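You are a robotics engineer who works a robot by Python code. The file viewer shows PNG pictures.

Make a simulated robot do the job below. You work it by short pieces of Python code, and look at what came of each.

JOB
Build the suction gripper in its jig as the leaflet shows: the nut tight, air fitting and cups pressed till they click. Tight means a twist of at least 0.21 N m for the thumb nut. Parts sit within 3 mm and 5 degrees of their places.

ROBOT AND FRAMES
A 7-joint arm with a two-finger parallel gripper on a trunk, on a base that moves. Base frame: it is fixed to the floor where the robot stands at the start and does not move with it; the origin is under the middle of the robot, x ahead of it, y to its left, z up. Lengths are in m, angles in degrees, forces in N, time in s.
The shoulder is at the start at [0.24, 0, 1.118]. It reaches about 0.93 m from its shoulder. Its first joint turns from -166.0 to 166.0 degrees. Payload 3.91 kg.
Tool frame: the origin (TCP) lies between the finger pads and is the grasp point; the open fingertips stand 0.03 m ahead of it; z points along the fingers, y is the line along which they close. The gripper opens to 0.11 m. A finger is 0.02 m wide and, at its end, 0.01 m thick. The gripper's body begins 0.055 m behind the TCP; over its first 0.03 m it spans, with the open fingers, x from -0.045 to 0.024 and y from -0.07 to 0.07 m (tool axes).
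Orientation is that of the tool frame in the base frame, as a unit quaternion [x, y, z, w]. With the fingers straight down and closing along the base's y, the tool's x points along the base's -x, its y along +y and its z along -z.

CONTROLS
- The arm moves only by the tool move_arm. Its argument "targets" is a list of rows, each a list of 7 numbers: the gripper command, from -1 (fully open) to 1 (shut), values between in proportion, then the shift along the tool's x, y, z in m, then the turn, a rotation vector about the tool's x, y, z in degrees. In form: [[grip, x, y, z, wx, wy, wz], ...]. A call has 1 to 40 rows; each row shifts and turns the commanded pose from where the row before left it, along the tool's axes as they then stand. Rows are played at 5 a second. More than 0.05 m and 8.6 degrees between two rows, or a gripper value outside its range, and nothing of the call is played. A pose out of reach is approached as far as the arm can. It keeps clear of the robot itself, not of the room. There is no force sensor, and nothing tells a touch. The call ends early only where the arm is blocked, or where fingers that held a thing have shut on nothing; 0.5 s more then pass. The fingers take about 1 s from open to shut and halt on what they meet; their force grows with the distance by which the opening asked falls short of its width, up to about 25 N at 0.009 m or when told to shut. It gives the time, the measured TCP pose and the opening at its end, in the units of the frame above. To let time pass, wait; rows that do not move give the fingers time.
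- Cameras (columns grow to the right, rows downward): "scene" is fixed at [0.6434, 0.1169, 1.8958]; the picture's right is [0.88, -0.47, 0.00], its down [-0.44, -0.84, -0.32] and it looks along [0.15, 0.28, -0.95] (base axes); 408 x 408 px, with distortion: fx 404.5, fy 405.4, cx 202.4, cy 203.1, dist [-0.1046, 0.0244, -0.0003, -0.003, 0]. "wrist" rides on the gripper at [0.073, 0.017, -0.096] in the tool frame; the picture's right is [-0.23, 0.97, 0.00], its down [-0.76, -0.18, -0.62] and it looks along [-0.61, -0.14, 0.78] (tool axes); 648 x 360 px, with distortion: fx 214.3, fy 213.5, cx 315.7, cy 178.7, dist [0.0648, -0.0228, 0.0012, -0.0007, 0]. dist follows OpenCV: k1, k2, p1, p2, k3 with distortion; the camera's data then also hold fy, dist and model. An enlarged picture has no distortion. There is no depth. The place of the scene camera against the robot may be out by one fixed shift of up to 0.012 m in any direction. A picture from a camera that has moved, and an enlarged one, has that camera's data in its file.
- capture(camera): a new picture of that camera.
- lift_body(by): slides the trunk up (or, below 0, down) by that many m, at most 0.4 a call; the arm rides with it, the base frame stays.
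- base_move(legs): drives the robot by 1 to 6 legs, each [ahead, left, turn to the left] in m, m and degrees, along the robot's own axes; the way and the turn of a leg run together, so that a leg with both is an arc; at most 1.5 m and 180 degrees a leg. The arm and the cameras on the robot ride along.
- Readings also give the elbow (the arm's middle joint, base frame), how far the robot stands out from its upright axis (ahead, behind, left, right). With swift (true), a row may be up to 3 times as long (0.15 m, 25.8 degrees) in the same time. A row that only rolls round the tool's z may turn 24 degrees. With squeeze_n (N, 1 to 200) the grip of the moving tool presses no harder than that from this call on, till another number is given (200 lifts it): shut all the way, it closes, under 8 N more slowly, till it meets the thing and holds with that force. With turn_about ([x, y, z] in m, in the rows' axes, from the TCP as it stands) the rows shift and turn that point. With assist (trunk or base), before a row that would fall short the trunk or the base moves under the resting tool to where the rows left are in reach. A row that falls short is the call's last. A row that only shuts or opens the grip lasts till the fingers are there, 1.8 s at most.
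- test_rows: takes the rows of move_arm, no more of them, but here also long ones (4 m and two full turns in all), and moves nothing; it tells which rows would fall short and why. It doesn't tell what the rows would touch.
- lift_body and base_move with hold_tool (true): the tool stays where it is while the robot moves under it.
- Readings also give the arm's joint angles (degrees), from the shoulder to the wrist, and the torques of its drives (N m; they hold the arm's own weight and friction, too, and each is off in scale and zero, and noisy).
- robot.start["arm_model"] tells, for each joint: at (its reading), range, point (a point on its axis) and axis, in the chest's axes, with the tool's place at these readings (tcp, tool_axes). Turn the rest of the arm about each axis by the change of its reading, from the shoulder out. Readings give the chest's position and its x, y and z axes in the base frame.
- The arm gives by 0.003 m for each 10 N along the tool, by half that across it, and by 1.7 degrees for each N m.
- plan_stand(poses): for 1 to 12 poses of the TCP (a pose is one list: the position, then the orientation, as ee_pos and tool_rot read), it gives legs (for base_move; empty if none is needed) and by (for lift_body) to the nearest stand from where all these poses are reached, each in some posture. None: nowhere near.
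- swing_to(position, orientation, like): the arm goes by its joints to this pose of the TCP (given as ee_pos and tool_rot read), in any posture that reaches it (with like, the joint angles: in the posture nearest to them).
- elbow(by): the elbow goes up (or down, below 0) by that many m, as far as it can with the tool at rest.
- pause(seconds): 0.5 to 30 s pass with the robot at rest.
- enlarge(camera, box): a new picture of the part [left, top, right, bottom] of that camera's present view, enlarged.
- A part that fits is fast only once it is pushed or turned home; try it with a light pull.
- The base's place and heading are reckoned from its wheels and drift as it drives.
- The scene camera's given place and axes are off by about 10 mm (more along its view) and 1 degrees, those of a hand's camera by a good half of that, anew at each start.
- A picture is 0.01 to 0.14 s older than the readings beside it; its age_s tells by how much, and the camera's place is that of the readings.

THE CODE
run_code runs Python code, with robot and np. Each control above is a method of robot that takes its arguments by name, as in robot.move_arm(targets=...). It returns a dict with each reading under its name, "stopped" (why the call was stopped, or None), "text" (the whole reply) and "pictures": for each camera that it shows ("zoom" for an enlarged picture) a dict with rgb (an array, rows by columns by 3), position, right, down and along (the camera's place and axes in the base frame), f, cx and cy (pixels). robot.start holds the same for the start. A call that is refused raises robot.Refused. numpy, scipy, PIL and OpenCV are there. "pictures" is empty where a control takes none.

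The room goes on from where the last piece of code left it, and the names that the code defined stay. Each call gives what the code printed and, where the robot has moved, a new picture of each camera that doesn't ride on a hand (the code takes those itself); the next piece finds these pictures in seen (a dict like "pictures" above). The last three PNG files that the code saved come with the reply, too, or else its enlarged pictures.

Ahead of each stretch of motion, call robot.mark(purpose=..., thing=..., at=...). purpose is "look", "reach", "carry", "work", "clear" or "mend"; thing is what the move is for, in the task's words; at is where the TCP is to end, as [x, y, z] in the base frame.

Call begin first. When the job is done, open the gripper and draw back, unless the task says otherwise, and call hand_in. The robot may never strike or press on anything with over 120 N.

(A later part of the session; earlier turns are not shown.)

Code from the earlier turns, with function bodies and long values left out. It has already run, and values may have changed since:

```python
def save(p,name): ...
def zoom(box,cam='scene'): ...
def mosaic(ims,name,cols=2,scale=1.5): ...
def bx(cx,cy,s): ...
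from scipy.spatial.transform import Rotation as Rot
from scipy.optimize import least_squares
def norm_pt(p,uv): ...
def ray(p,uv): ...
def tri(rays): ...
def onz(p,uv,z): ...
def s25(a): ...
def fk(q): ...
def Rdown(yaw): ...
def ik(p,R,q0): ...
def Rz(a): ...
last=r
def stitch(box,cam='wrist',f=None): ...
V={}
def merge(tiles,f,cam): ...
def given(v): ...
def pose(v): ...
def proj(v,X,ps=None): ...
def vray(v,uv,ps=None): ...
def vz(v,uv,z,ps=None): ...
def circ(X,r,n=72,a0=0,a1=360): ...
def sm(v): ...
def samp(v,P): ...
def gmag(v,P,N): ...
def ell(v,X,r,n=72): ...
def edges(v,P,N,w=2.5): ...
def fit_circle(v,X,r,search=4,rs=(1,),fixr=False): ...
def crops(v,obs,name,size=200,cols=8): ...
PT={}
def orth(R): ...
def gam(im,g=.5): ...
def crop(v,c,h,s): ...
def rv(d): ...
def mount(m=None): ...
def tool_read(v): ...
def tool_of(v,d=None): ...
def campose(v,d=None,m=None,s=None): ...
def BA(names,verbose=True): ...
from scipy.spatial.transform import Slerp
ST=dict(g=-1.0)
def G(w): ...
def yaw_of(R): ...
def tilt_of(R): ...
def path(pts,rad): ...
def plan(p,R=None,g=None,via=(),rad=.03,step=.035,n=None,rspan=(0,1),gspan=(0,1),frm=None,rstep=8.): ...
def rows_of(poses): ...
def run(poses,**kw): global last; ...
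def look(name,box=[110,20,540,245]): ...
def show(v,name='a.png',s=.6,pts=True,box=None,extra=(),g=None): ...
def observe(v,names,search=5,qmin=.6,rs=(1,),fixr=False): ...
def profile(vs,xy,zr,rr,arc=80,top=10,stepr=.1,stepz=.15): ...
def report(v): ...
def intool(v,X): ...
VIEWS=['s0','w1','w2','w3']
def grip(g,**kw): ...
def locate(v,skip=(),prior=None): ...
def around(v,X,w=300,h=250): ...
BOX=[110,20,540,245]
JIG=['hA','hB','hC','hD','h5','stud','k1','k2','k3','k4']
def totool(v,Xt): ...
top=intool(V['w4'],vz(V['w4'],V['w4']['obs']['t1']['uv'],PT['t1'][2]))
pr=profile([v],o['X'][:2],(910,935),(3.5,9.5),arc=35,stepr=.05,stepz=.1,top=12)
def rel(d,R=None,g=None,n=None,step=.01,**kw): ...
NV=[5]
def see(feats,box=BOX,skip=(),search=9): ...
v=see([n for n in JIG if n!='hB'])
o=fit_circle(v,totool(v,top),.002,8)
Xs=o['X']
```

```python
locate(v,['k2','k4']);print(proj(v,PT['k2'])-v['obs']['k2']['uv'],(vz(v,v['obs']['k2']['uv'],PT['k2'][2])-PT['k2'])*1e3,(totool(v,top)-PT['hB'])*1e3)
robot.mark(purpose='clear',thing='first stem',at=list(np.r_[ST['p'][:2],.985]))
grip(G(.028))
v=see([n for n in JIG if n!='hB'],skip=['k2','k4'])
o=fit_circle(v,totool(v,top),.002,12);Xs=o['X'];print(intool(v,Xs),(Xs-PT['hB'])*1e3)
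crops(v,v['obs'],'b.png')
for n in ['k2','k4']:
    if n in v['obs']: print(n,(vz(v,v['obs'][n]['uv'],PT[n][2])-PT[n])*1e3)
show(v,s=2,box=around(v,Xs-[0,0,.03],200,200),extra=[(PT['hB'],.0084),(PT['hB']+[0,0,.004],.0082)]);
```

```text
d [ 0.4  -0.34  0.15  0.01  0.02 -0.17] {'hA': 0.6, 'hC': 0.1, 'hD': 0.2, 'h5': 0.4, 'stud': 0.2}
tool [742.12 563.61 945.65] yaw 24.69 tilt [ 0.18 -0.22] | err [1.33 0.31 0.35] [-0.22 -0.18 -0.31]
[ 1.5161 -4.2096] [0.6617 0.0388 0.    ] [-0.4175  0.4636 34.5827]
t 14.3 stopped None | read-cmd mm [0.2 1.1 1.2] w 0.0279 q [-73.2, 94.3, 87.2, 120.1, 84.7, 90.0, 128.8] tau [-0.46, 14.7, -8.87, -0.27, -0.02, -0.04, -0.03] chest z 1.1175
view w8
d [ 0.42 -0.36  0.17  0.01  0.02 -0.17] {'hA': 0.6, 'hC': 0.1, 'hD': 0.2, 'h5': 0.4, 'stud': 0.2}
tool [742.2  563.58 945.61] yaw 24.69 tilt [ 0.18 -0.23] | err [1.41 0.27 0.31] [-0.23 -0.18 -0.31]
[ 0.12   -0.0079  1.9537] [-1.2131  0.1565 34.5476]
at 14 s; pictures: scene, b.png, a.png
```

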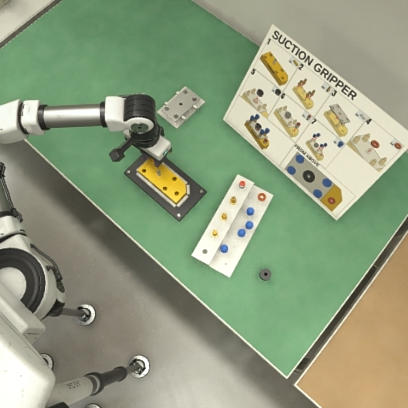

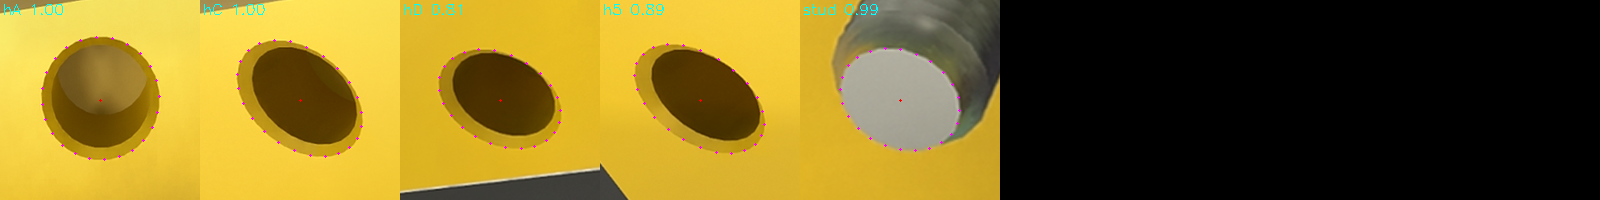

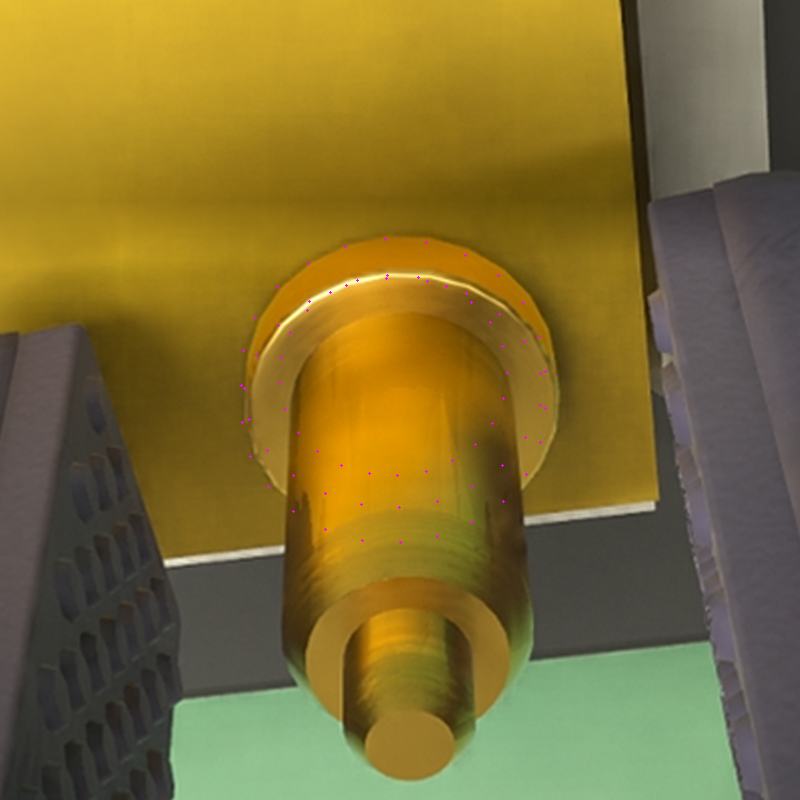

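```python
def hop(tgt,zt,R=None,g=None,rad=(.03,.03),step=.04,**kw):
    return plan(tgt,R,g,via=[np.r_[ST['p'][:2],zt],np.r_[tgt[:2],zt]],rad=list(rad),step=step,**kw)
tgt=np.r_[PT['t2'][:2],.9335]
robot.mark(purpose='reach',thing='second stem',at=list(tgt))
run(hop(tgt-[-.0004,.0007,0],.995,rad=(.025,.035)))
v=see(['t2','t3','pin1','pin2','nuth','k3','k4','c1'],box=[60,20,590,245]);print(intool(v,PT['t2']));show(v,s=.5);
```

```text
t 17.3 stopped None | read-cmd mm [0.7 1.8 1.7] w 0.0279 q [-39.1, 98.9, 91.0, 124.1, 83.3, 84.1, 91.2] tau [0.06, 13.47, -8.36, -0.96, 0.07, -0.1, -0.01] chest z 1.1175
view w9
d [-0.06 -0.21  0.22  0.01  0.04 -0.04] {'t2': 0.4, 't3': 0.2, 'pin1': 0.4, 'nuth': 0.1, 'k3': 0.3, 'k4': 0.4, 'c1': 0.3}
tool [791.51 315.53 934.79] yaw 24.87 tilt [ 0.09 -0.09] | err [0.76 1.98 1.29] [-0.09 -0.09 -0.13]
[ 1.5881 -0.6632  4.4976]
at 17 s; pictures: scene, a.png
```

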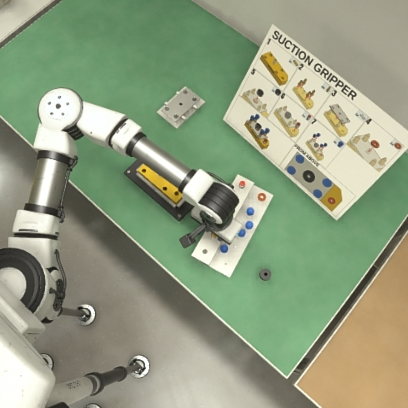

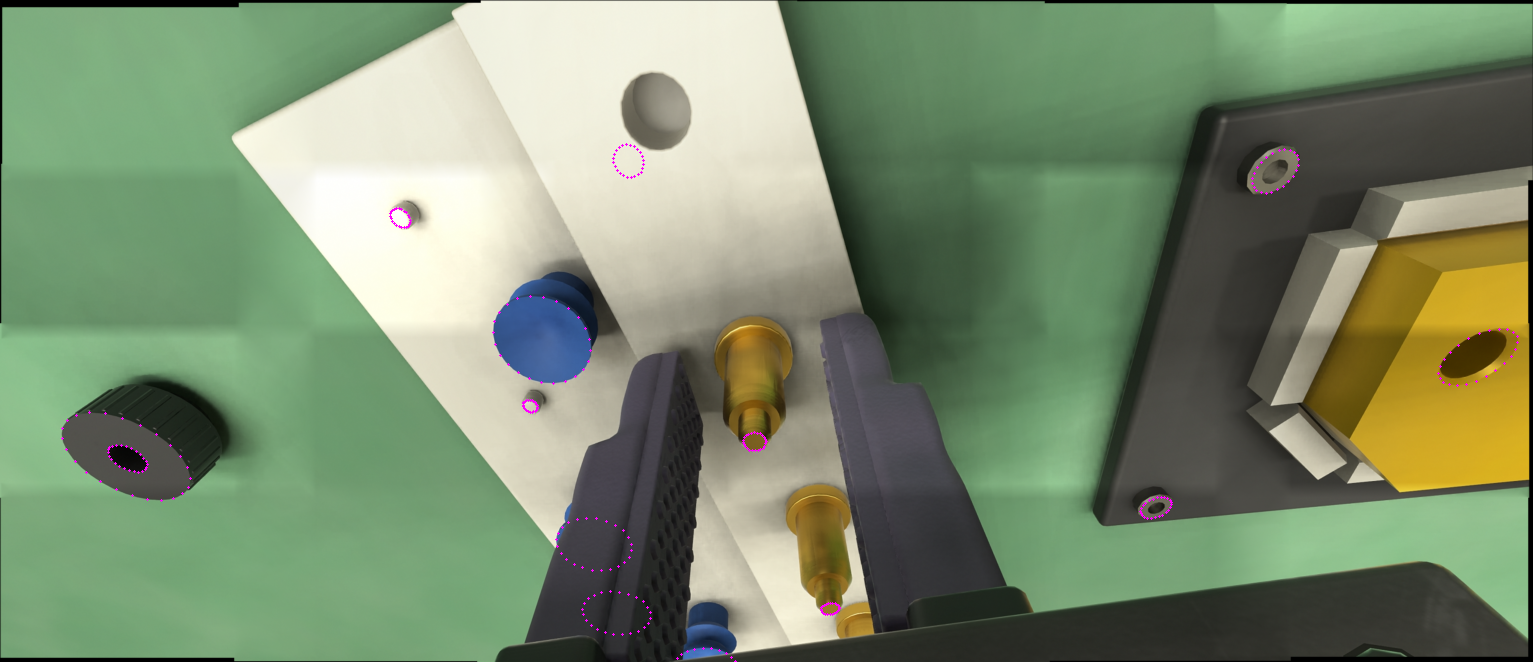

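```python
VIEWS.append('w9')
def close_on(v,X,zt,wmid,sq,gain=.8):
    R,p=tool_of(v);d=(np.r_[X[:2],zt]-p)*gain;q=ST['p']+d
    return run([(q,ST['R'],G(wmid)),(q,ST['R'],1)],squeeze_n=sq)
TB=[60,20,590,245]
def stem_pick(n,feats):
    global top
    close_on(v,PT[n],.9335,.02,20)
    u=see(feats,box=TB,skip=[n]);top=intool(u,vz(u,u['obs'][n]['uv'],PT[n][2]));print('top',top)
    assert .009<last['gripper_width']<.013
def stem_meas(h,feats):
    global v,Xs
    v=see(feats)
    o=fit_circle(v,totool(v,top),.002,8);Xs=o['X'];R,p=tool_of(v);tip=Xs+R[:,2]*.0455*np.array([.6,.6,1])
    print('in hand',intool(v,Xs),'top-hole',(Xs-PT[h])*1e3,'tip-hole',(tip-PT[h])*1e3)
    show(v,s=2,box=around(v,Xs-[0,0,.03],200,200),extra=[(Xs-[0,0,.0335],.0084),(Xs-[0,0,.0297],.0082),(Xs-[0,0,.044],.005)]);return (tip-PT[h])*1e3
stem_pick('t2',['t2','t3','pin1','pin2','nuth','k3','k4','c1'])
tgt=np.r_[(PT['hD']-ST['R']@np.r_[top[0],0,0]*1e-3)[:2],PT['hD'][2]+(top[2]+45.5+3.5)*1e-3]
robot.mark(purpose='carry',thing='second stem',at=list(tgt-[0,0,.015]))
run(hop(tgt-[.0014,0,0],.995,rad=(.04,.025)))
e=stem_meas('hD',['hA','hC','h5','stud'])
```

```text
t 18.4 stopped None | read-cmd mm [1.1 1.5 2.4] w 0.0111 q [-38.8, 98.8, 91.1, 124.2, 83.5, 84.0, 90.8] tau [-0.42, 13.96, -8.53, -0.57, -0.04, -0.06, -0.03] chest z 1.1175
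view w10
d [ 0.56 -0.04  0.1  -0.    0.   -0.09] {'pin1': 0.3, 'nuth': 0.1, 'k3': 0.1, 'k4': 0.3, 'c1': 0.3}
tool [790.84 313.69 933.64] yaw 24.87 tilt [ 0.09 -0.08] | err [1.   1.16 1.17] [-0.08 -0.09 -0.13]
top [ 0.139  -0.1057  3.3524]
t 20.5 stopped None | read-cmd mm [-1.5  2.4  0.3] w 0.0111 q [-64.2, 97.2, 85.9, 122.1, 81.9, 89.5, 117.7] tau [-0.31, 14.49, -9.04, -0.54, 0.05, -0.14, -0.08] chest z 1.1175
view w11
d [ 0.46 -0.36 -0.09  0.04  0.03 -0.16] {'hA': 0.4, 'hC': 0.2, 'h5': 0.4, 'stud': 0.2}
tool [766.52 493.66 961.81] yaw 24.71 tilt [ 0.15 -0.04] | err [-1.42  1.49  0.36] [-0.04 -0.15 -0.29]
in hand [ 0.1153 -0.0978  3.3524] top-hole [-2.7528  1.4122 49.359 ] tip-hole [-2.6793  1.3927  3.8591]
at 21 s; pictures: scene, a.png
```

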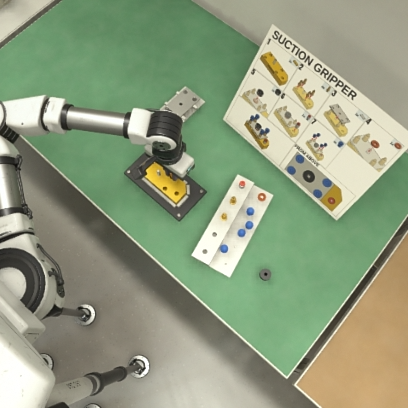

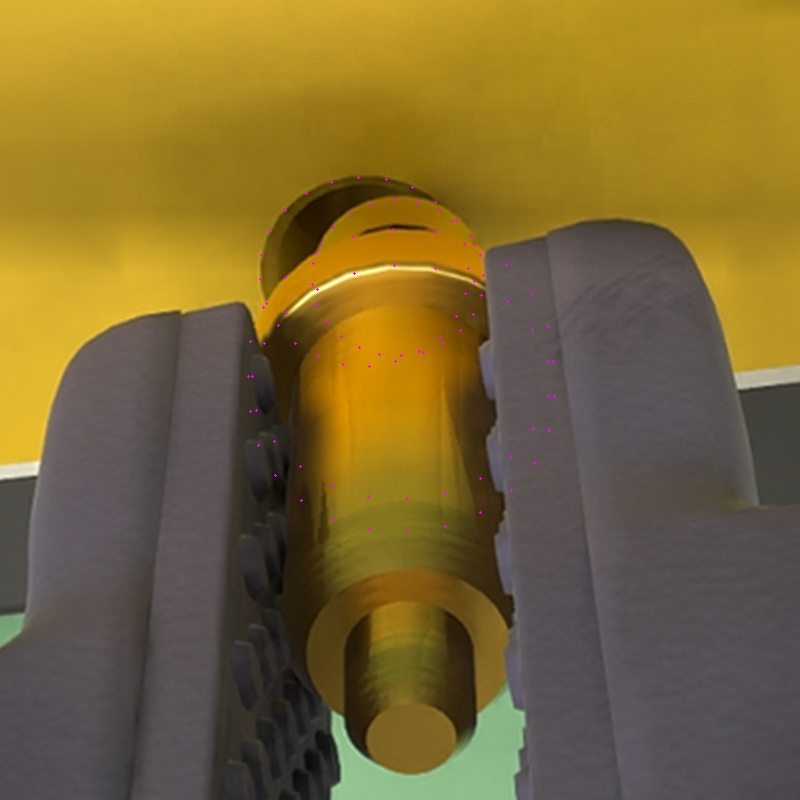

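```python
def stem_insert(h,feats,e):
    rel([-e[0],-e[1],-(e[2]-1.2)])
    e=stem_meas(h,feats)
    if np.hypot(*e[:2])>.9: return e
    q=ST['p']+np.r_[-e[:2],-1]*1e-3
    run([(q,ST['R'],1)]+plan(q-[0,0,(e[2]+12-1+.5)*1e-3],step=.004,frm=(q,ST['R'],1)))
    return stem_meas(h,feats)
e=stem_insert('hD',['hA','hC','h5','stud'],e)
```

```text
t 21.2 stopped None | read-cmd mm [1.  2.1 0.9] w 0.0111 q [-63.3, 97.0, 86.4, 121.3, 82.2, 89.3, 117.6] tau [-0.33, 13.96, -8.48, -0.83, 0.02, -0.07, -0.03] chest z 1.1175
view w12
d [ 0.39 -0.45  0.55  0.04  0.03 -0.22] {'hA': 0.8, 'hC': 0.3, 'h5': 0.6, 'stud': 0.2}
tool [771.95 491.92 959.22] yaw 24.76 tilt [ 0.1  -0.07] | err [1.32 1.14 0.43] [-0.07 -0.1  -0.24]
in hand [ 0.1137 -0.0931  3.3524] top-hole [ 2.6714 -0.3299 46.7709] tip-hole [ 2.7191 -0.3653  1.271 ]
at 21 s; pictures: scene, a.png
```

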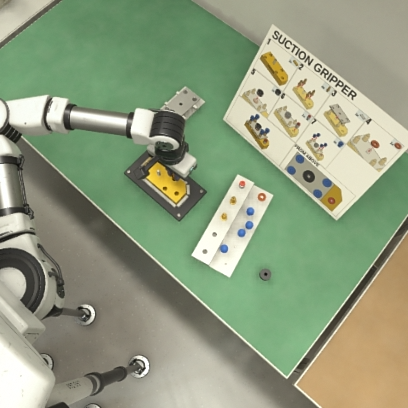

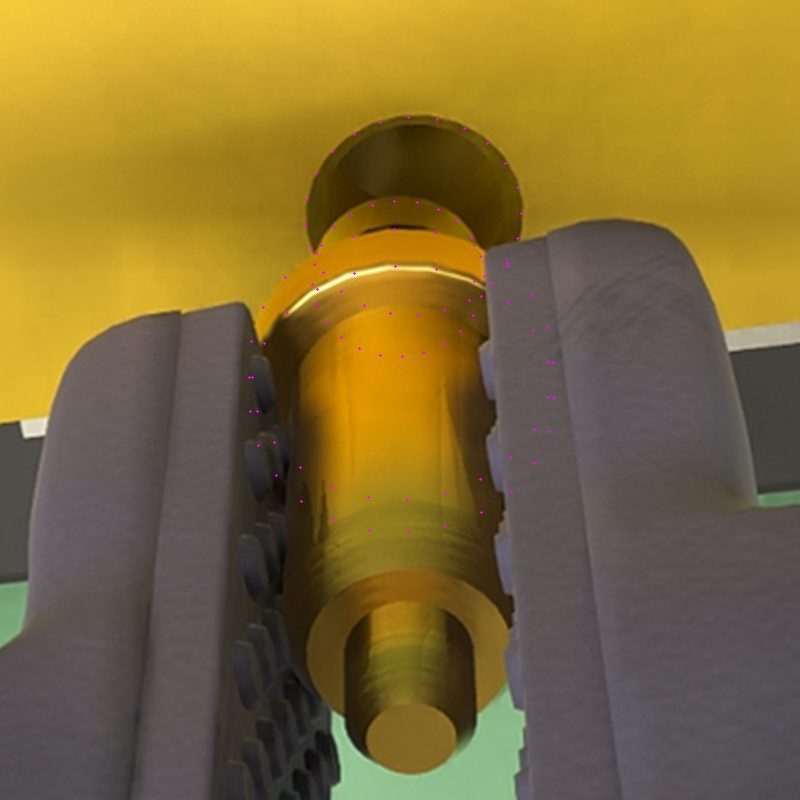

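```python
e=stem_insert('hD',['hA','hC','h5','stud'],e*[.9,.9,1])
```

```text
t 21.9 stopped None | read-cmd mm [-0.1  1.7  0.2] w 0.0111 q [-63.7, 97.0, 86.3, 121.8, 82.2, 89.2, 117.5] tau [-0.81, 13.8, -8.59, -0.51, 0.04, -0.09, 0.02] chest z 1.1175
view w13
d [ 0.27 -1.14  0.32  0.02  0.03 -0.21] {'hA': 0.8, 'hC': 0.3, 'h5': 0.6, 'stud': 0.1}
tool [769.4  492.04 959.06] yaw 24.76 tilt [ 0.13 -0.06] | err [1.22 0.93 0.34] [-0.06 -0.13 -0.24]
in hand [ 0.1141 -0.089   3.3524] top-hole [ 0.1224 -0.204  46.6098] tip-hole [ 0.1858 -0.2345  1.1099]
t 23.3 stopped None | read-cmd mm [0.6 3.2 0.8] w 0.0111 q [-63.9, 96.1, 87.9, 122.3, 83.8, 88.2, 117.4] tau [-0.41, 13.92, -8.65, -0.57, -0.27, 0.18, -0.01] chest z 1.1175
view w14
d [ 0.16 -1.28  0.06 -0.02 -0.    0.02] {'hC': 0.1, 'h5': 0.0}
tool [768.72 492.57 946.01] yaw 24.88 tilt [ 0.31 -0.  ] | err [0.73 1.23 0.9 ] [-0.   -0.31 -0.12]
in hand [ 0.1107 -0.0874  3.3525] top-hole [-0.5438  0.3315 33.5558] tip-hole [ -0.3972   0.3293 -11.9435]
at 23 s; pictures: scene, a.png
```

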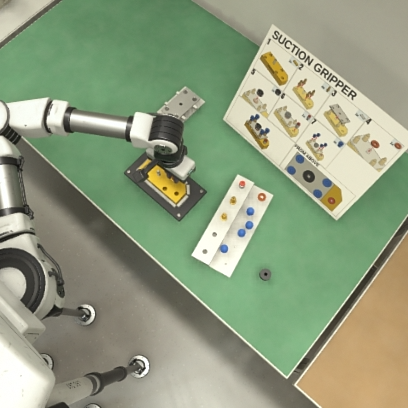

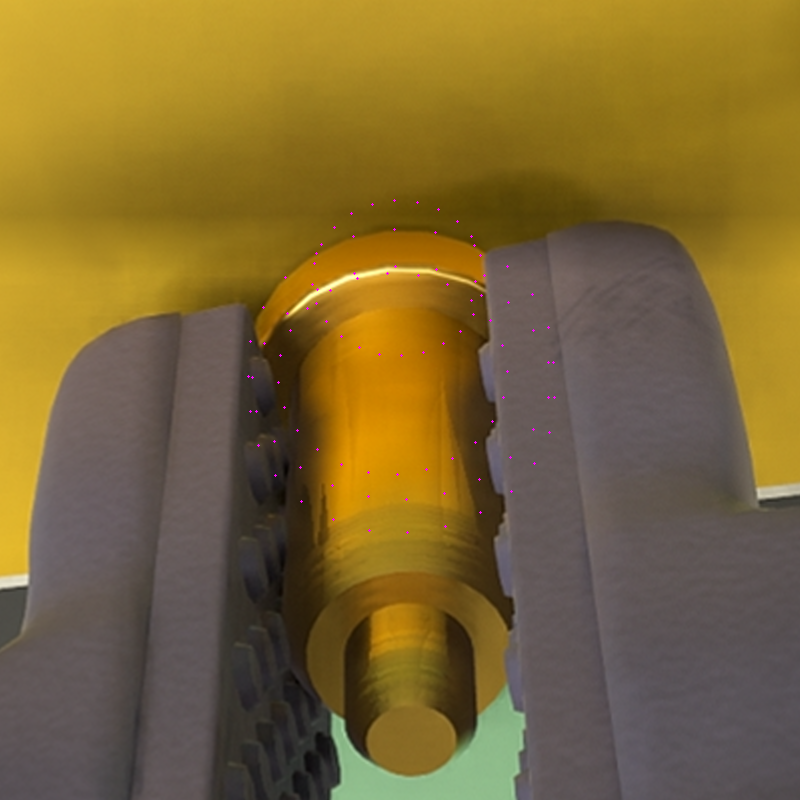

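```python
def plan(p,R=None,g=None,via=(),rad=.03,step=.035,n=None,rspan=(0,1),gspan=(0,1),frm=None,rstep=8.):
    p0,R0,g0=frm or (ST['p'],ST['R'],ST['g']);R=R0 if R is None else R;g=g0 if g is None else g
    P,s=path([p0,*via,p],rad);sl=Slerp([0,1],Rot.from_matrix([R0,R]));n=n or 2
    while True:
        t=(np.arange(n)+.5)/n;vv=np.minimum(1,t/.25)*np.minimum(1,(1-t)/.42)**(1.6 if n>5 else 1);u=np.cumsum(vv)/vv.sum()
        ur=np.clip((u-rspan[0])/(rspan[1]-rspan[0]),0,1);ug=np.clip((u-gspan[0])/(gspan[1]-gspan[0]),0,1)
        ang=np.degrees(Rot.from_matrix(R0.T@R).magnitude())
        if np.diff(np.r_[0,u]).max()*s[-1]<=step and np.diff(np.r_[0,ur]).max()*ang<=rstep: break
        n+=1
    return [(np.array([np.interp(a*s[-1],s,P[:,j]) for j in range(3)]),sl(b).as_matrix(),g0+(g-g0)*c) for a,b,c in zip(u,ur,ug)]
EB=np.array([1.0,1.1,.6])*1e-3
robot.mark(purpose='clear',thing='second stem',at=list(np.r_[ST['p'][:2],.99]))
grip(G(.028))
tgt=np.r_[PT['t3'][:2],.9335]
robot.mark(purpose='reach',thing='third stem',at=list(tgt))
run(hop(tgt-EB,.995,rad=(.025,.035)))
TF=['t3','t4','pin1','pin2','nuth','k3','k4','c1','c2']
v=see(TF,box=TB);print(intool(v,PT['t3']));show(v,s=.5);
```

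```text
t 24.1 stopped None | read-cmd mm [0.6 3.2 0.7] w 0.0279 q [-63.9, 96.1, 87.9, 122.3, 83.8, 88.3, 117.4] tau [-0.43, 14.43, -8.64, -0.71, -0.04, 0.0, -0.02] chest z 1.1175
t 26.6 stopped None | read-cmd mm [1.  1.4 0.4] w 0.0279 q [-38.5, 97.9, 91.5, 116.0, 83.6, 85.2, 98.5] tau [-0.26, 14.97, -9.08, -0.39, 0.03, -0.13, -0.06] chest z 1.1175
view w15
d [ 0.08 -0.13  0.28  0.02 -0.01 -0.01] {'t3': 0.0, 't4': 0.5, 'k4': 0.1, 'c1': 0.1, 'c2': 0.4}
tool [832.9  341.22 934.  ] yaw 24.98 tilt [0.03 0.06] | err [1.46 1.31 1.1 ] [ 0.06 -0.03 -0.02]
[0.5043 0.004  3.7211]
at 27 s; pictures: scene, a.png
```

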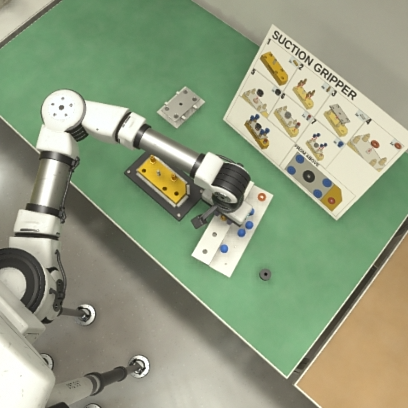

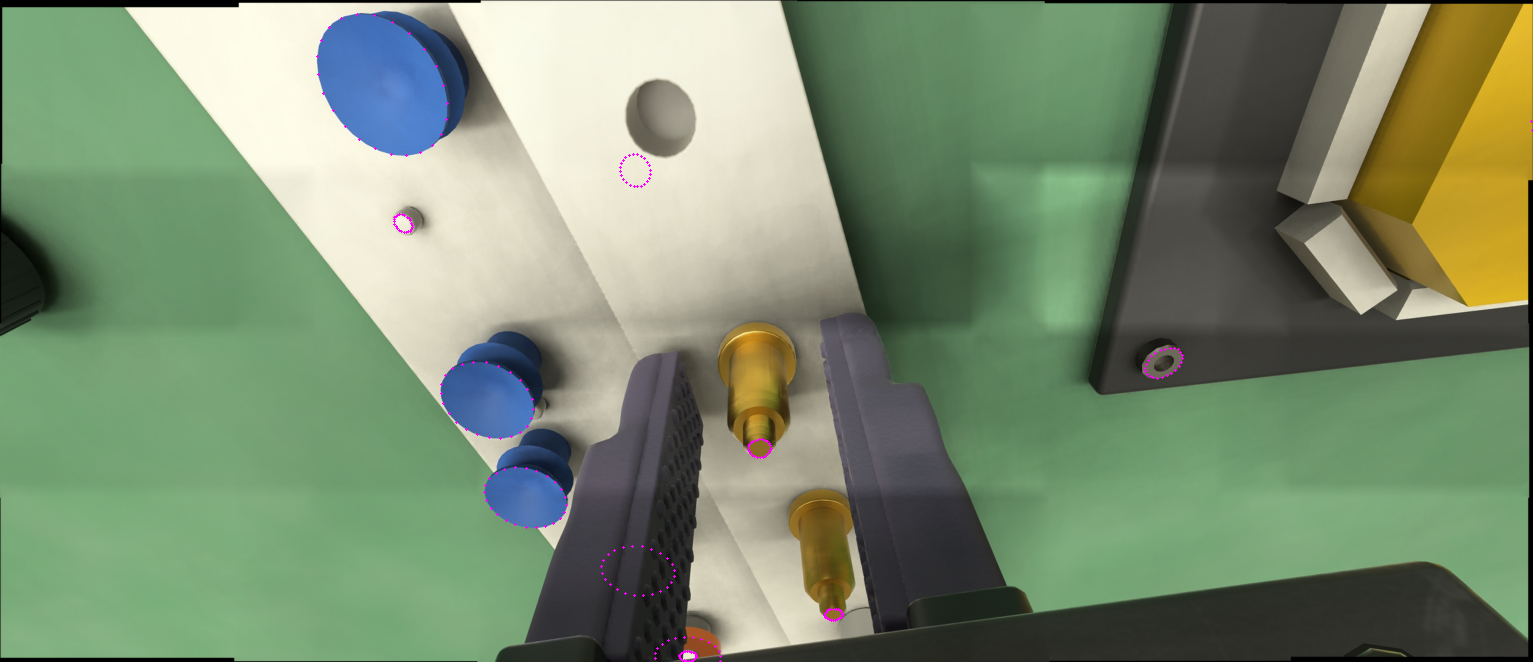

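```python
observe(v,['c3'],4);VIEWS.append('w15')
BODY={'hA','hB','hC','hD','h5','stud'}
def locate(v,skip=(),prior=None):
    ns=[n for n in v['obs'] if n not in skip]
    if not ns: print('no features');return report(v)
    P=np.array([PT[n] for n in ns]);uv=np.array([v['obs'][n]['uv'] for n in ns])
    prior=prior or ([1,1,.5,.07,.07,.4] if set(ns)&BODY else [.6,.6,.5,.07,.07,.07])
    def f(d):
        e=((proj(v,P,campose(v,d))-uv)/.5).ravel();return np.r_[np.sign(e)*np.sqrt(4*np.log1p(e*e/4)) if rb else e,d/prior]
    rb=False;s=least_squares(f,np.zeros(6));rb=True;s=least_squares(f,s.x);v['d']=s.x;v['pose']=campose(v)
    print('d',s.x.round(2),{n:round(float(e),1) for n,e in zip(ns,np.linalg.norm(proj(v,P)-uv,axis=1))});return report(v)
def close_on(v,X,zt,wmid,sq,gain=.8,tol=.0009):
    R,p=tool_of(v);d=(np.r_[X[:2],zt]-p)
    if np.linalg.norm(d)<tol: return grip(1,squeeze_n=sq)
    q=ST['p']+d*gain
    return run([(q,ST['R'],G(wmid)),(q,ST['R'],1)],squeeze_n=sq)
stem_pick('t3',TF+['c3'])
def stem_carry(h,name,feats):
    tgt=np.r_[(PT[h]-ST['R']@np.r_[top[0],0,0]*1e-3)[:2],PT[h][2]+(top[2]+45.5+3.)*1e-3]
    robot.mark(purpose='carry',thing=name,at=list(tgt-[0,0,.015]))
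    run(hop(tgt-[.0012,.0006,0],1.003,rad=(.045,.025)))
    return stem_meas(h,feats)
e=stem_carry('hA','third stem',['hC','h5','stud']);show(v,'b.png',s=.5);
```

```text
t 27.9 stopped None | read-cmd mm [1.1 1.3 0.3] w 0.0109 q [-38.4, 97.9, 91.6, 116.0, 83.7, 85.1, 98.5] tau [-0.57, 14.91, -8.94, -0.57, -0.01, -0.06, -0.04] chest z 1.1175
view w16
d [ 0.08 -0.16  0.16  0.01 -0.02 -0.02] {'k4': 0.0, 'c1': 0.1, 'c2': 0.4, 'c3': 0.4}
tool [832.94 341.1  933.78] yaw 24.98 tilt [0.05 0.05] | err [1.51 1.18 0.88] [ 0.05 -0.05 -0.02]
top [ 0.4751 -0.0376  3.4982]
t 30.9 stopped None | read-cmd mm [1.4 1.9 0.6] w 0.0109 q [-77.3, 95.3, 84.4, 126.1, 82.5, 91.3, 126.6] tau [-0.75, 13.38, -8.46, -0.91, 0.02, -0.07, 0.0] chest z 1.1175
view w17
d [ 0.61 -1.14  0.5  -0.02 -0.01 -0.04] {'hC': 0.2, 'h5': 0.2, 'stud': 0.1}
tool [710.94 551.29 961.58] yaw 24.91 tilt [0.04 0.07] | err [2.12 0.56 0.48] [ 0.07 -0.04 -0.09]
in hand [ 0.4513 -0.0394  3.4983] top-hole [ 0.957  -0.0566 48.9777] tip-hole [ 0.9748 -0.0212  3.4777]
at 31 s; pictures: scene, a.png, b.png
```

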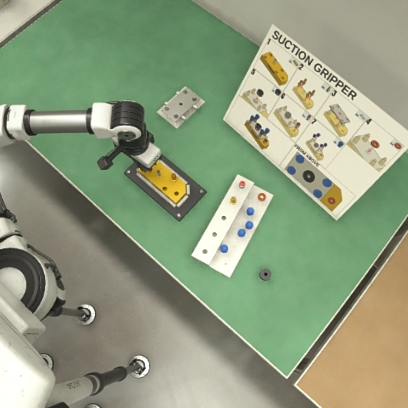

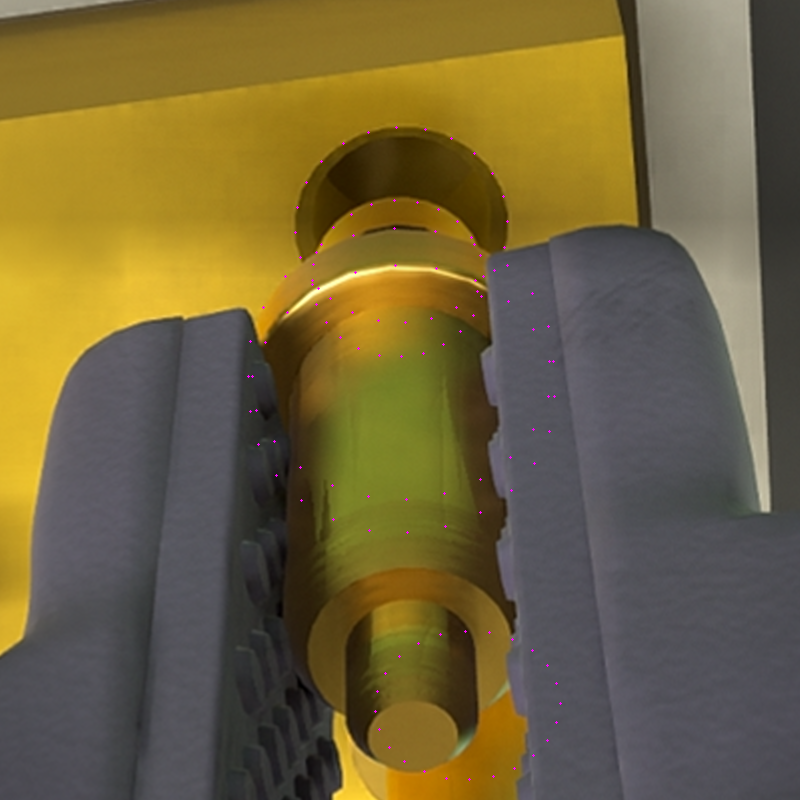

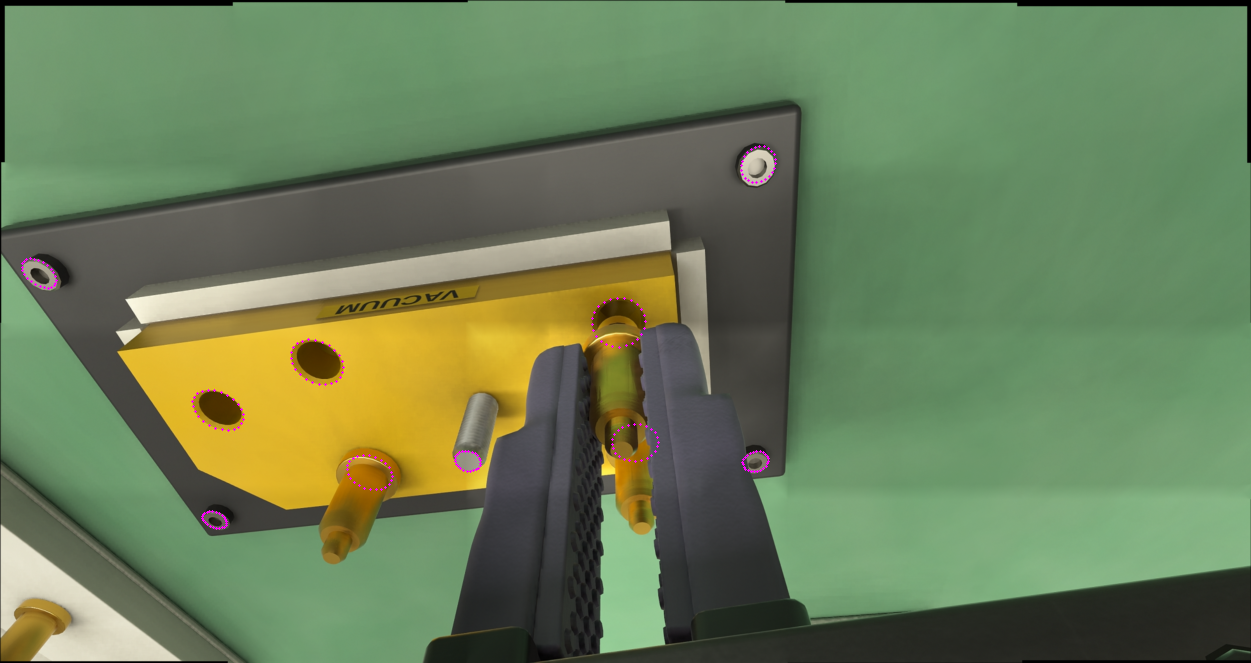

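```python
def stem_down(h,feats,e,gain=.7):
    q=ST['p']+np.r_[-e[:2]*gain,-(e[2]-1)]*1e-3
    run([(q,ST['R'],1)]+plan(q-[0,0,.0136],step=.004,frm=(q,ST['R'],1)))
    return stem_meas(h,feats)
e=stem_down('hA',['hC','h5','stud'],e)
```

```text
t 32.6 stopped None | read-cmd mm [1.1 2.1 1.1] w 0.0109 q [-77.4, 94.3, 86.5, 126.6, 84.6, 90.2, 126.4] tau [-0.14, 13.43, -8.24, -0.3, 0.06, -0.1, -0.08] chest z 1.1175
view w18
d [ 0.71 -1.57  0.64 -0.03 -0.02  0.14] {'hC': 0.1, 'h5': 0.2}
tool [710.13 551.33 945.75] yaw 24.99 tilt [ 0.03 -0.01] | err [1.99 0.59 0.73] [-0.01 -0.03 -0.01]
in hand [ 0.4527 -0.0372  3.4982] top-hole [ 0.1458 -0.0224 33.1506] tip-hole [  0.1583  -0.0293 -12.3494]
at 33 s; pictures: scene, a.png
```

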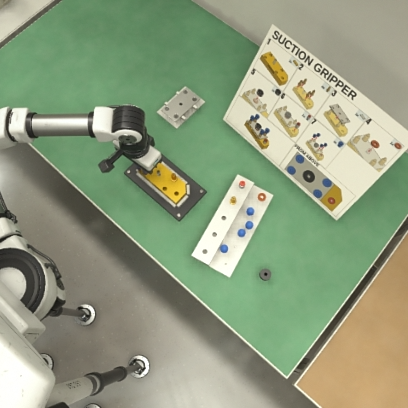

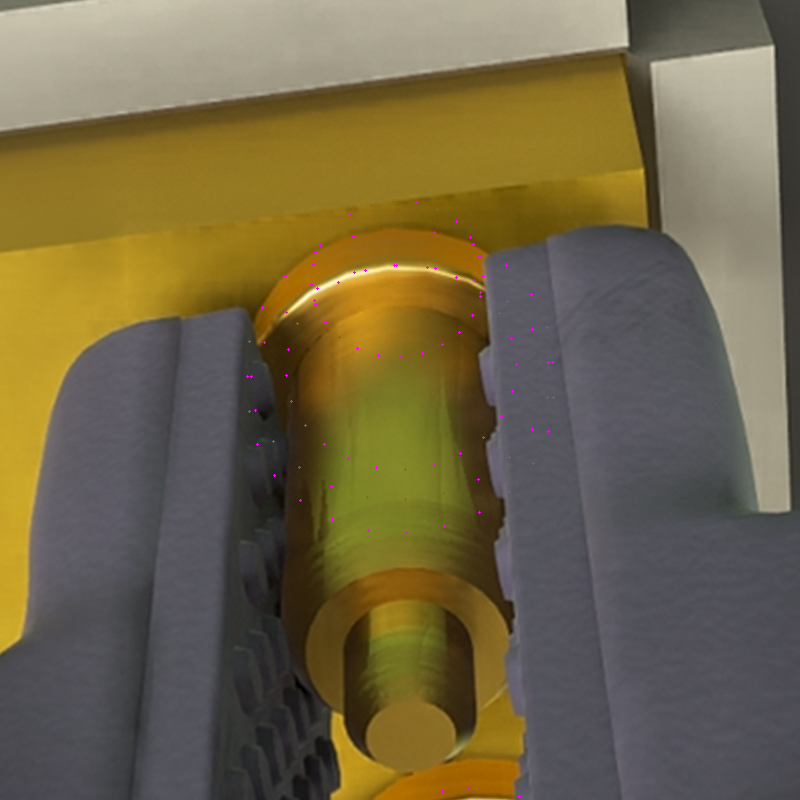

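```python
robot.mark(purpose='clear',thing='third stem',at=list(np.r_[ST['p'][:2],.99]))
grip(G(.028))
tgt=np.r_[PT['t4'][:2],.9335]
robot.mark(purpose='reach',thing='fourth stem',at=list(tgt))
EB=np.array([1.3,1.2,.9])*1e-3
run(hop(tgt-EB,.995,rad=(.025,.035)))
TF=['t4','k4','c2','c3','c4','fit','wash','wpin']
v=see(TF,box=TB);print(intool(v,PT['t4']));show(v,s=.5);
```

```text
t 33.4 stopped None | read-cmd mm [1.1 2.1 1.1] w 0.0279 q [-77.4, 94.3, 86.5, 126.6, 84.6, 90.2, 126.4] tau [-0.54, 13.7, -8.42, -0.43, -0.01, -0.04, -0.05] chest z 1.1175
t 36.8 stopped None | read-cmd mm [ 0.1  0.7 -0.8] w 0.0279 q [-37.2, 96.8, 91.9, 107.5, 84.2, 86.1, 105.7] tau [-0.75, 15.87, -9.14, -0.8, -0.02, 0.0, 0.01] chest z 1.1175
view w19
d [ 0.02 -0.52  0.45  0.01  0.02 -0.01] {'t4': 0.7, 'k4': 0.2, 'c2': 0.6, 'c3': 0.3, 'c4': 0.1, 'fit': 0.2}
tool [873.16 367.24 932.37] yaw 24.96 tilt [0.09 0.02] | err [-0.19  0.64 -0.23] [ 0.02 -0.09 -0.04]
[-1.5886 -0.1191  2.1021]
at 37 s; pictures: scene, a.png
```

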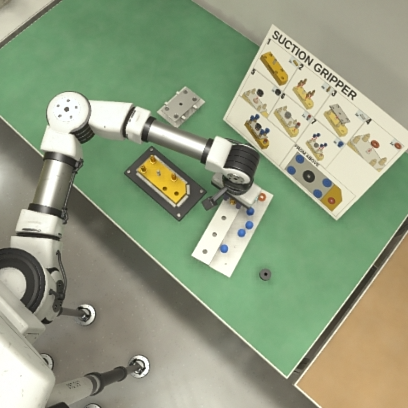

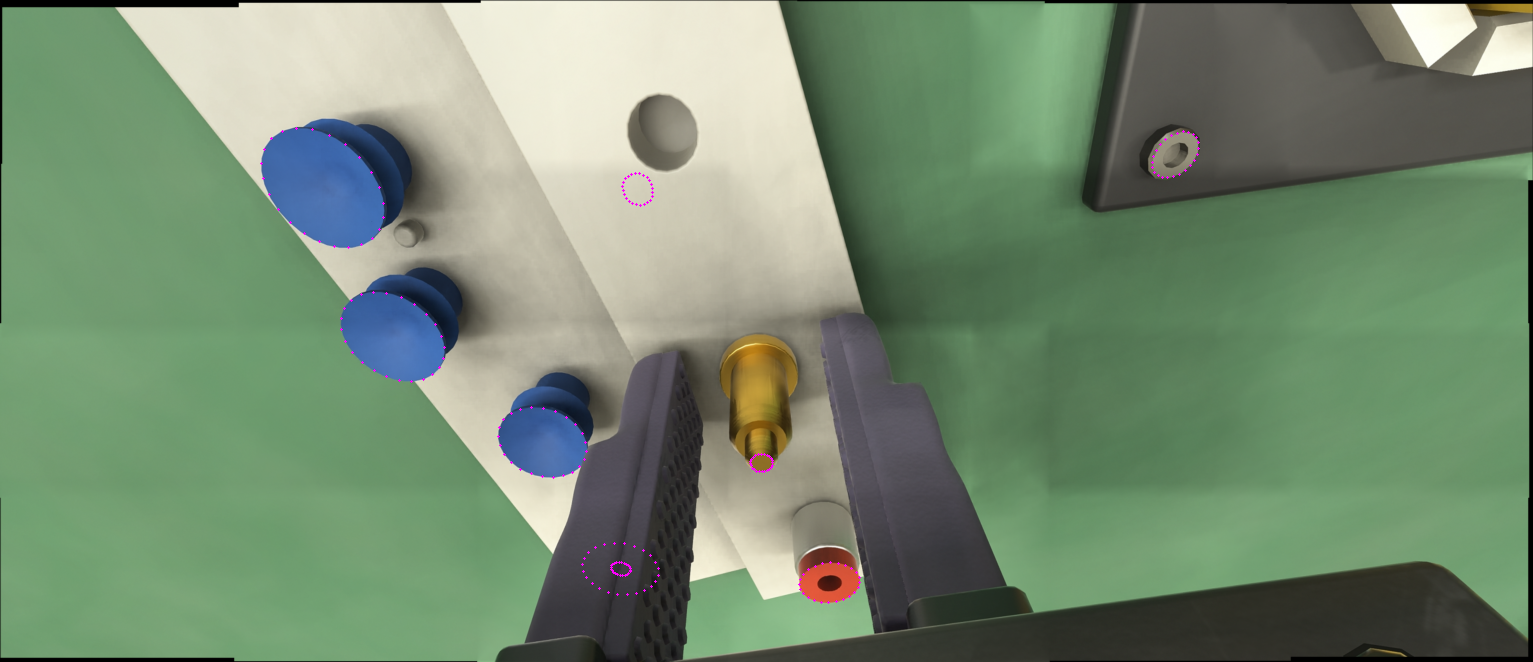

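```python
VIEWS.append('w19');BA(VIEWS,True)
grip(1,squeeze_n=20)
u=see(TF,box=TB,skip=['t4']);top=intool(u,vz(u,u['obs']['t4']['uv'],PT['t4'][2]));print('top',top)
h='hC'
tgt=np.r_[(PT[h]-ST['R']@np.r_[top[0],0,0]*1e-3)[:2],PT[h][2]+(top[2]+45.5+3.)*1e-3]
robot.mark(purpose='carry',thing='fourth stem',at=list(tgt-[0,0,.015]))
run(hop(tgt-[.0016,.0007,0],.99,rad=(.035,.025)))
e=stem_meas('hC',['h5','stud','hC']);show(v,'b.png',s=.5);
```

```text
cost 39.7 dof 175 m [-4.35 -4.43  7.73  0.43  0.11  0.02] +- [0.3  0.2  0.45 0.06 0.07 0.08] s [-2.73 -8.75 -7.64 -0.02 -0.18 -0.52] hw,pad 9.61 0.6
s0  med 0.19 []
w1 [ 0.1   0.32  0.07 -0.04 -0.02 -0.03] med 0.14 []
w2 [ 0.06  0.23 -0.17  0.08  0.01 -0.03] med 0.13 []
w3 [-0.04 -0.07 -0.43 -0.02  0.02  0.08] med 0.2 []
w5 [-0.14 -0.09  0.13 -0.05 -0.02  0.03] med 0.13 []
w9 [-0.05 -0.08  0.04  0.01  0.02 -0.03] med 0.2 []
w15 [ 0.08  0.04  0.11  0.01 -0.01 -0.01] med 0.04 []
w19 [ 0.   -0.33  0.25  0.01  0.01  0.  ] med 0.05 []
hA [709.5 551.3 909. ] [0.4 0.4 0.6] [6.22 6.32 6.33 6.34]
hB [743.2 563.5 909. ] [0.4 0.4 0.6] [6.16 6.29 6.31 6.33]
hC [735.4 480.  909. ] [0.4 0.3 0.6] [6.21 6.33 6.3  6.31]
hD [769.1 492.3 909. ] [0.4 0.3 0.6] [6.2  6.3  6.31 6.32]
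h5 [755.7 453.4 909. ] [0.4 0.3 0.6] [6.22 6.31 6.32 6.31]
stud [739.3 521.8 932.9] [0.4 0.3 0.5] [2.96 2.98 2.98 2.99]
k1 [672.8 576.3 890.8] [0.4 0.4 0.6] [3.93 3.89]
k2 [755.4 606.2 890.8] [0.5 0.4 0.6] [4.03 3.98 3.88]
k3 [735.2 404.6 890.8] [0.3 0.3 0.6] [3.9  3.9  3.89 3.88 3.89]
k4 [817.8 434.4 890.8] [0.4 0.3 0.6] [3.94 3.96 3.91 3.87 3.88 3.88 3.87]
t1 [748.2 287.6 930.1] [0.4 0.3 0.5] [1.93 2.15 2.04 2.02]
t2 [790.4 314.4 930.1] [0.4 0.2 0.5] [1.93 2.07 2.03 2.01 2.01]
t3 [832.5 341.2 930.1] [0.4 0.2 0.5] [1.91 2.02 2.02 2.   2.01]
wpin [948.9 344.1 894.2] [0.5 0.3 0.6] [2.82 2.82 2.89]
c4 [900.3 323.2 903.2] [0.5 0.3 0.7] [9.92 9.95 9.96 9.98]
pin1 [780.3 236.9 886.9] [0.4 0.3 0.6] [1.74 1.87 2.01 2.06 2.12]
pin2 [822.4 263.7 886.9] [0.4 0.3 0.6] [1.79 1.83]
nut [852.7 166.3 896.7] [0.5 0.4 0.6] [13.99 13.91 13.95 13.98]
nuth [852.7 166.3 896.7] [0.5 0.4 0.6] [4.26 4.23 4.28 4.3  4.31]
p0 [890.9 691.8 897. ] [0.7 0.6 0.8] [4.77 4.73]
p1 [849.1 696.4 897.1] [0.6 0.6 0.8] [6.75 6.65]
p2 [860.9 662.4 897.1] [0.6 0.6 0.8] [6.66 6.62]
p3 [920.8 721.  897. ] [0.7 0.7 0.8] [6.72 6.63]
p4 [932.6 687.  897. ] [0.7 0.6 0.8] [6.64 6.61]
c1 [793.7 270.3 903.2] [0.4 0.3 0.6] [9.91 9.94 9.99 9.98 9.98]
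c2 [852.1 284.7 903.2] [0.4 0.3 0.6] [9.91 9.94 9.96 9.98 9.98]
c3 [879.5 293.  903.2] [0.4 0.3 0.6] [ 9.9   9.99 10.   10.  ]
wash [948.9 344.1 894.6] [0.6 0.3 0.7] [11.01 10.96 10.96]
fit [916.8 394.8 917.5] [0.5 0.3 0.6] [7.1  7.17 7.2  7.2 ]
t4 [874.6 368.  930.1] [0.4 0.3 0.5] [2.   2.02 2.01 2.   2.02]
t 38.0 stopped None | read-cmd mm [ 0.1  0.8 -0.7] w 0.0109 q [-37.2, 96.8, 91.9, 107.5, 84.2, 86.1, 105.7] tau [-0.51, 16.1, -9.16, -0.52, 0.0, -0.05, -0.03] chest z 1.1175
view w20
d [-0.02 -0.28  0.21  0.    0.    0.  ] {'k4': 0.0, 'c2': 0.0, 'c3': 0.0, 'c4': 0.1}
tool [873.12 367.53 932.18] yaw 24.97 tilt [0.11 0.  ] | err [-0.24  0.93 -0.42] [ 0.   -0.11 -0.03]
top [-1.5194 -0.0634  2.1233]
t 40.4 stopped None | read-cmd mm [ 0.9  0.3 -0.7] w 0.0109 q [-67.5, 97.4, 85.5, 128.9, 81.6, 88.8, 114.1] tau [-0.89, 12.88, -8.02, -0.67, 0.09, -0.15, 0.01] chest z 1.1175
view w21
d [ 0.82 -0.27  0.19 -0.   -0.01  0.13] {'h5': 0.1, 'stud': 0.0}
tool [734.22 478.5  958.66] yaw 25.05 tilt [0.01 0.12] | err [ 1.84 -0.18 -0.93] [ 0.12 -0.01  0.05]
in hand [-1.5235 -0.0682  2.1233] top-hole [ 0.2722 -0.9358 47.5752] tip-hole [ 0.2747 -0.8784  2.0753]
at 40 s; pictures: scene, a.png, b.png
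```

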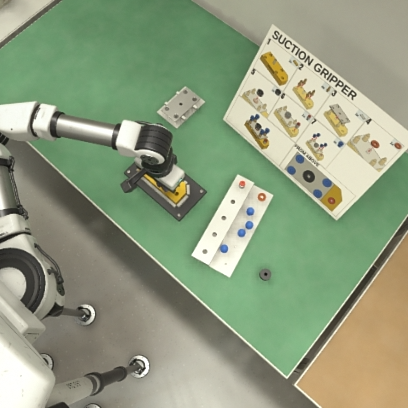

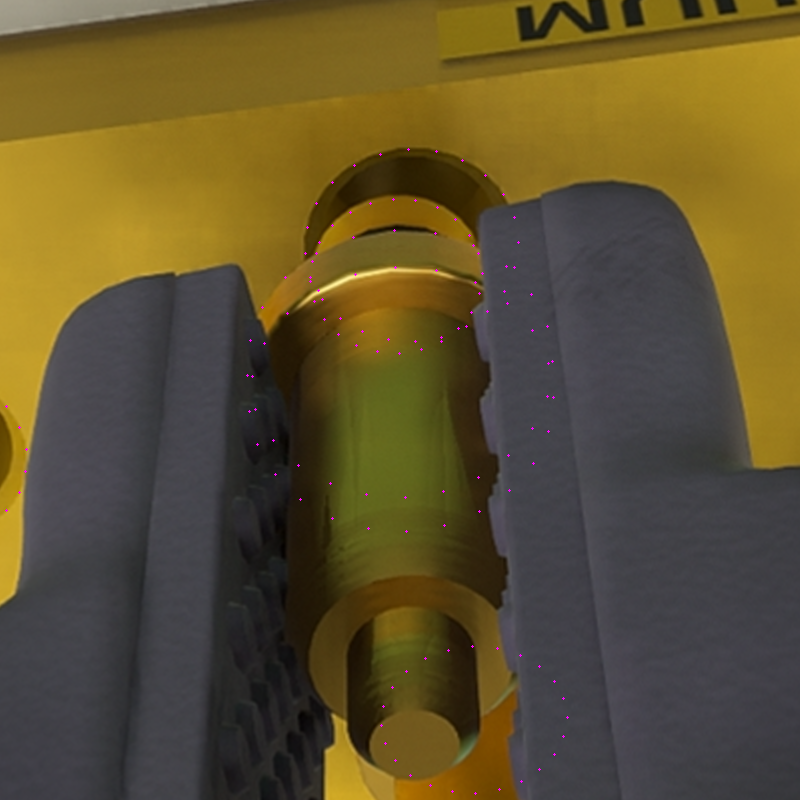

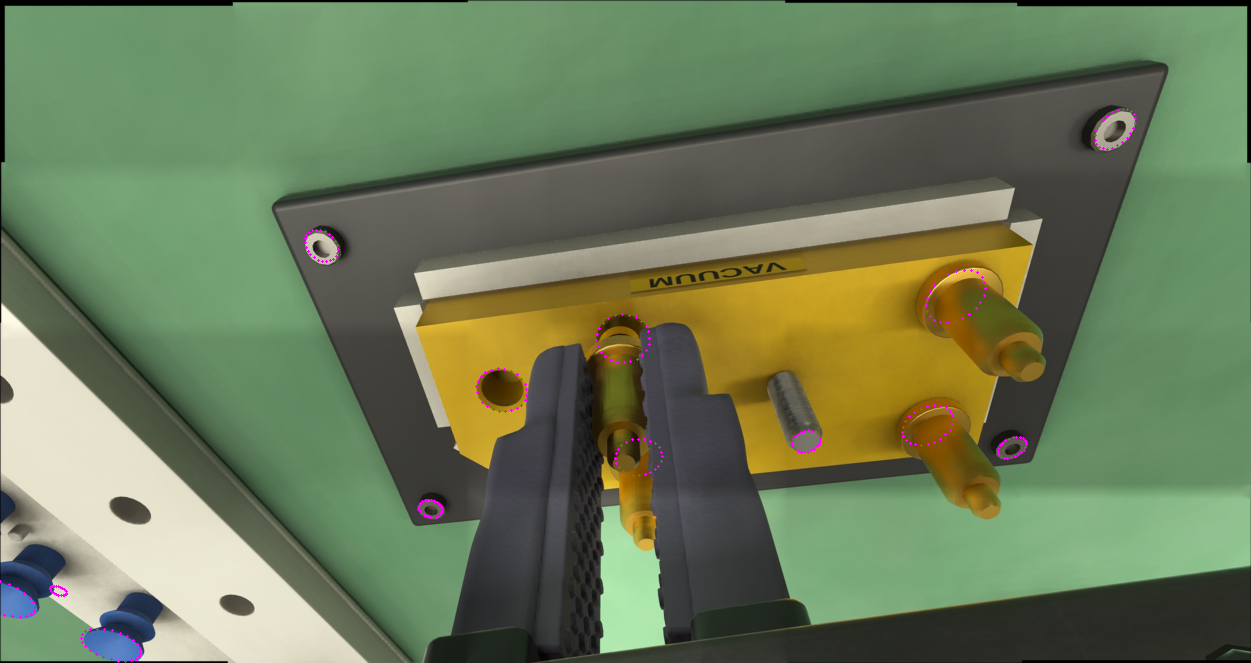

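```python
q=ST['p']+np.r_[-e[:2]*.5,-1.5]*1e-3
run([(q,ST['R'],1)]+plan(q-[0,0,.0142],step=.004,frm=(q,ST['R'],1)))
e=stem_meas('hC',['h5','stud'])
```

```text
t 41.9 stopped None | read-cmd mm [0.4 0.4 0.6] w 0.0109 q [-67.8, 96.3, 87.4, 129.2, 83.5, 87.7, 114.4] tau [-1.73, 13.33, -7.39, -0.58, 0.26, 0.49, -0.03] chest z 1.1175
view w22
d [ 1.17 -0.    0.46 -0.   -0.01  0.1 ] {'h5': 0.1, 'stud': 0.0}
tool [733.9  480.1  944.33] yaw 25.0 tilt [ 0.21 -0.13] | err [1.65 0.98 0.44] [-0.13 -0.21 -0.  ]
in hand [-1.5321 -0.079   2.1233] top-hole [-0.0298  0.6469 33.2434] tip-hole [  0.0711   0.5845 -12.2561]
at 42 s; pictures: scene, a.png
```

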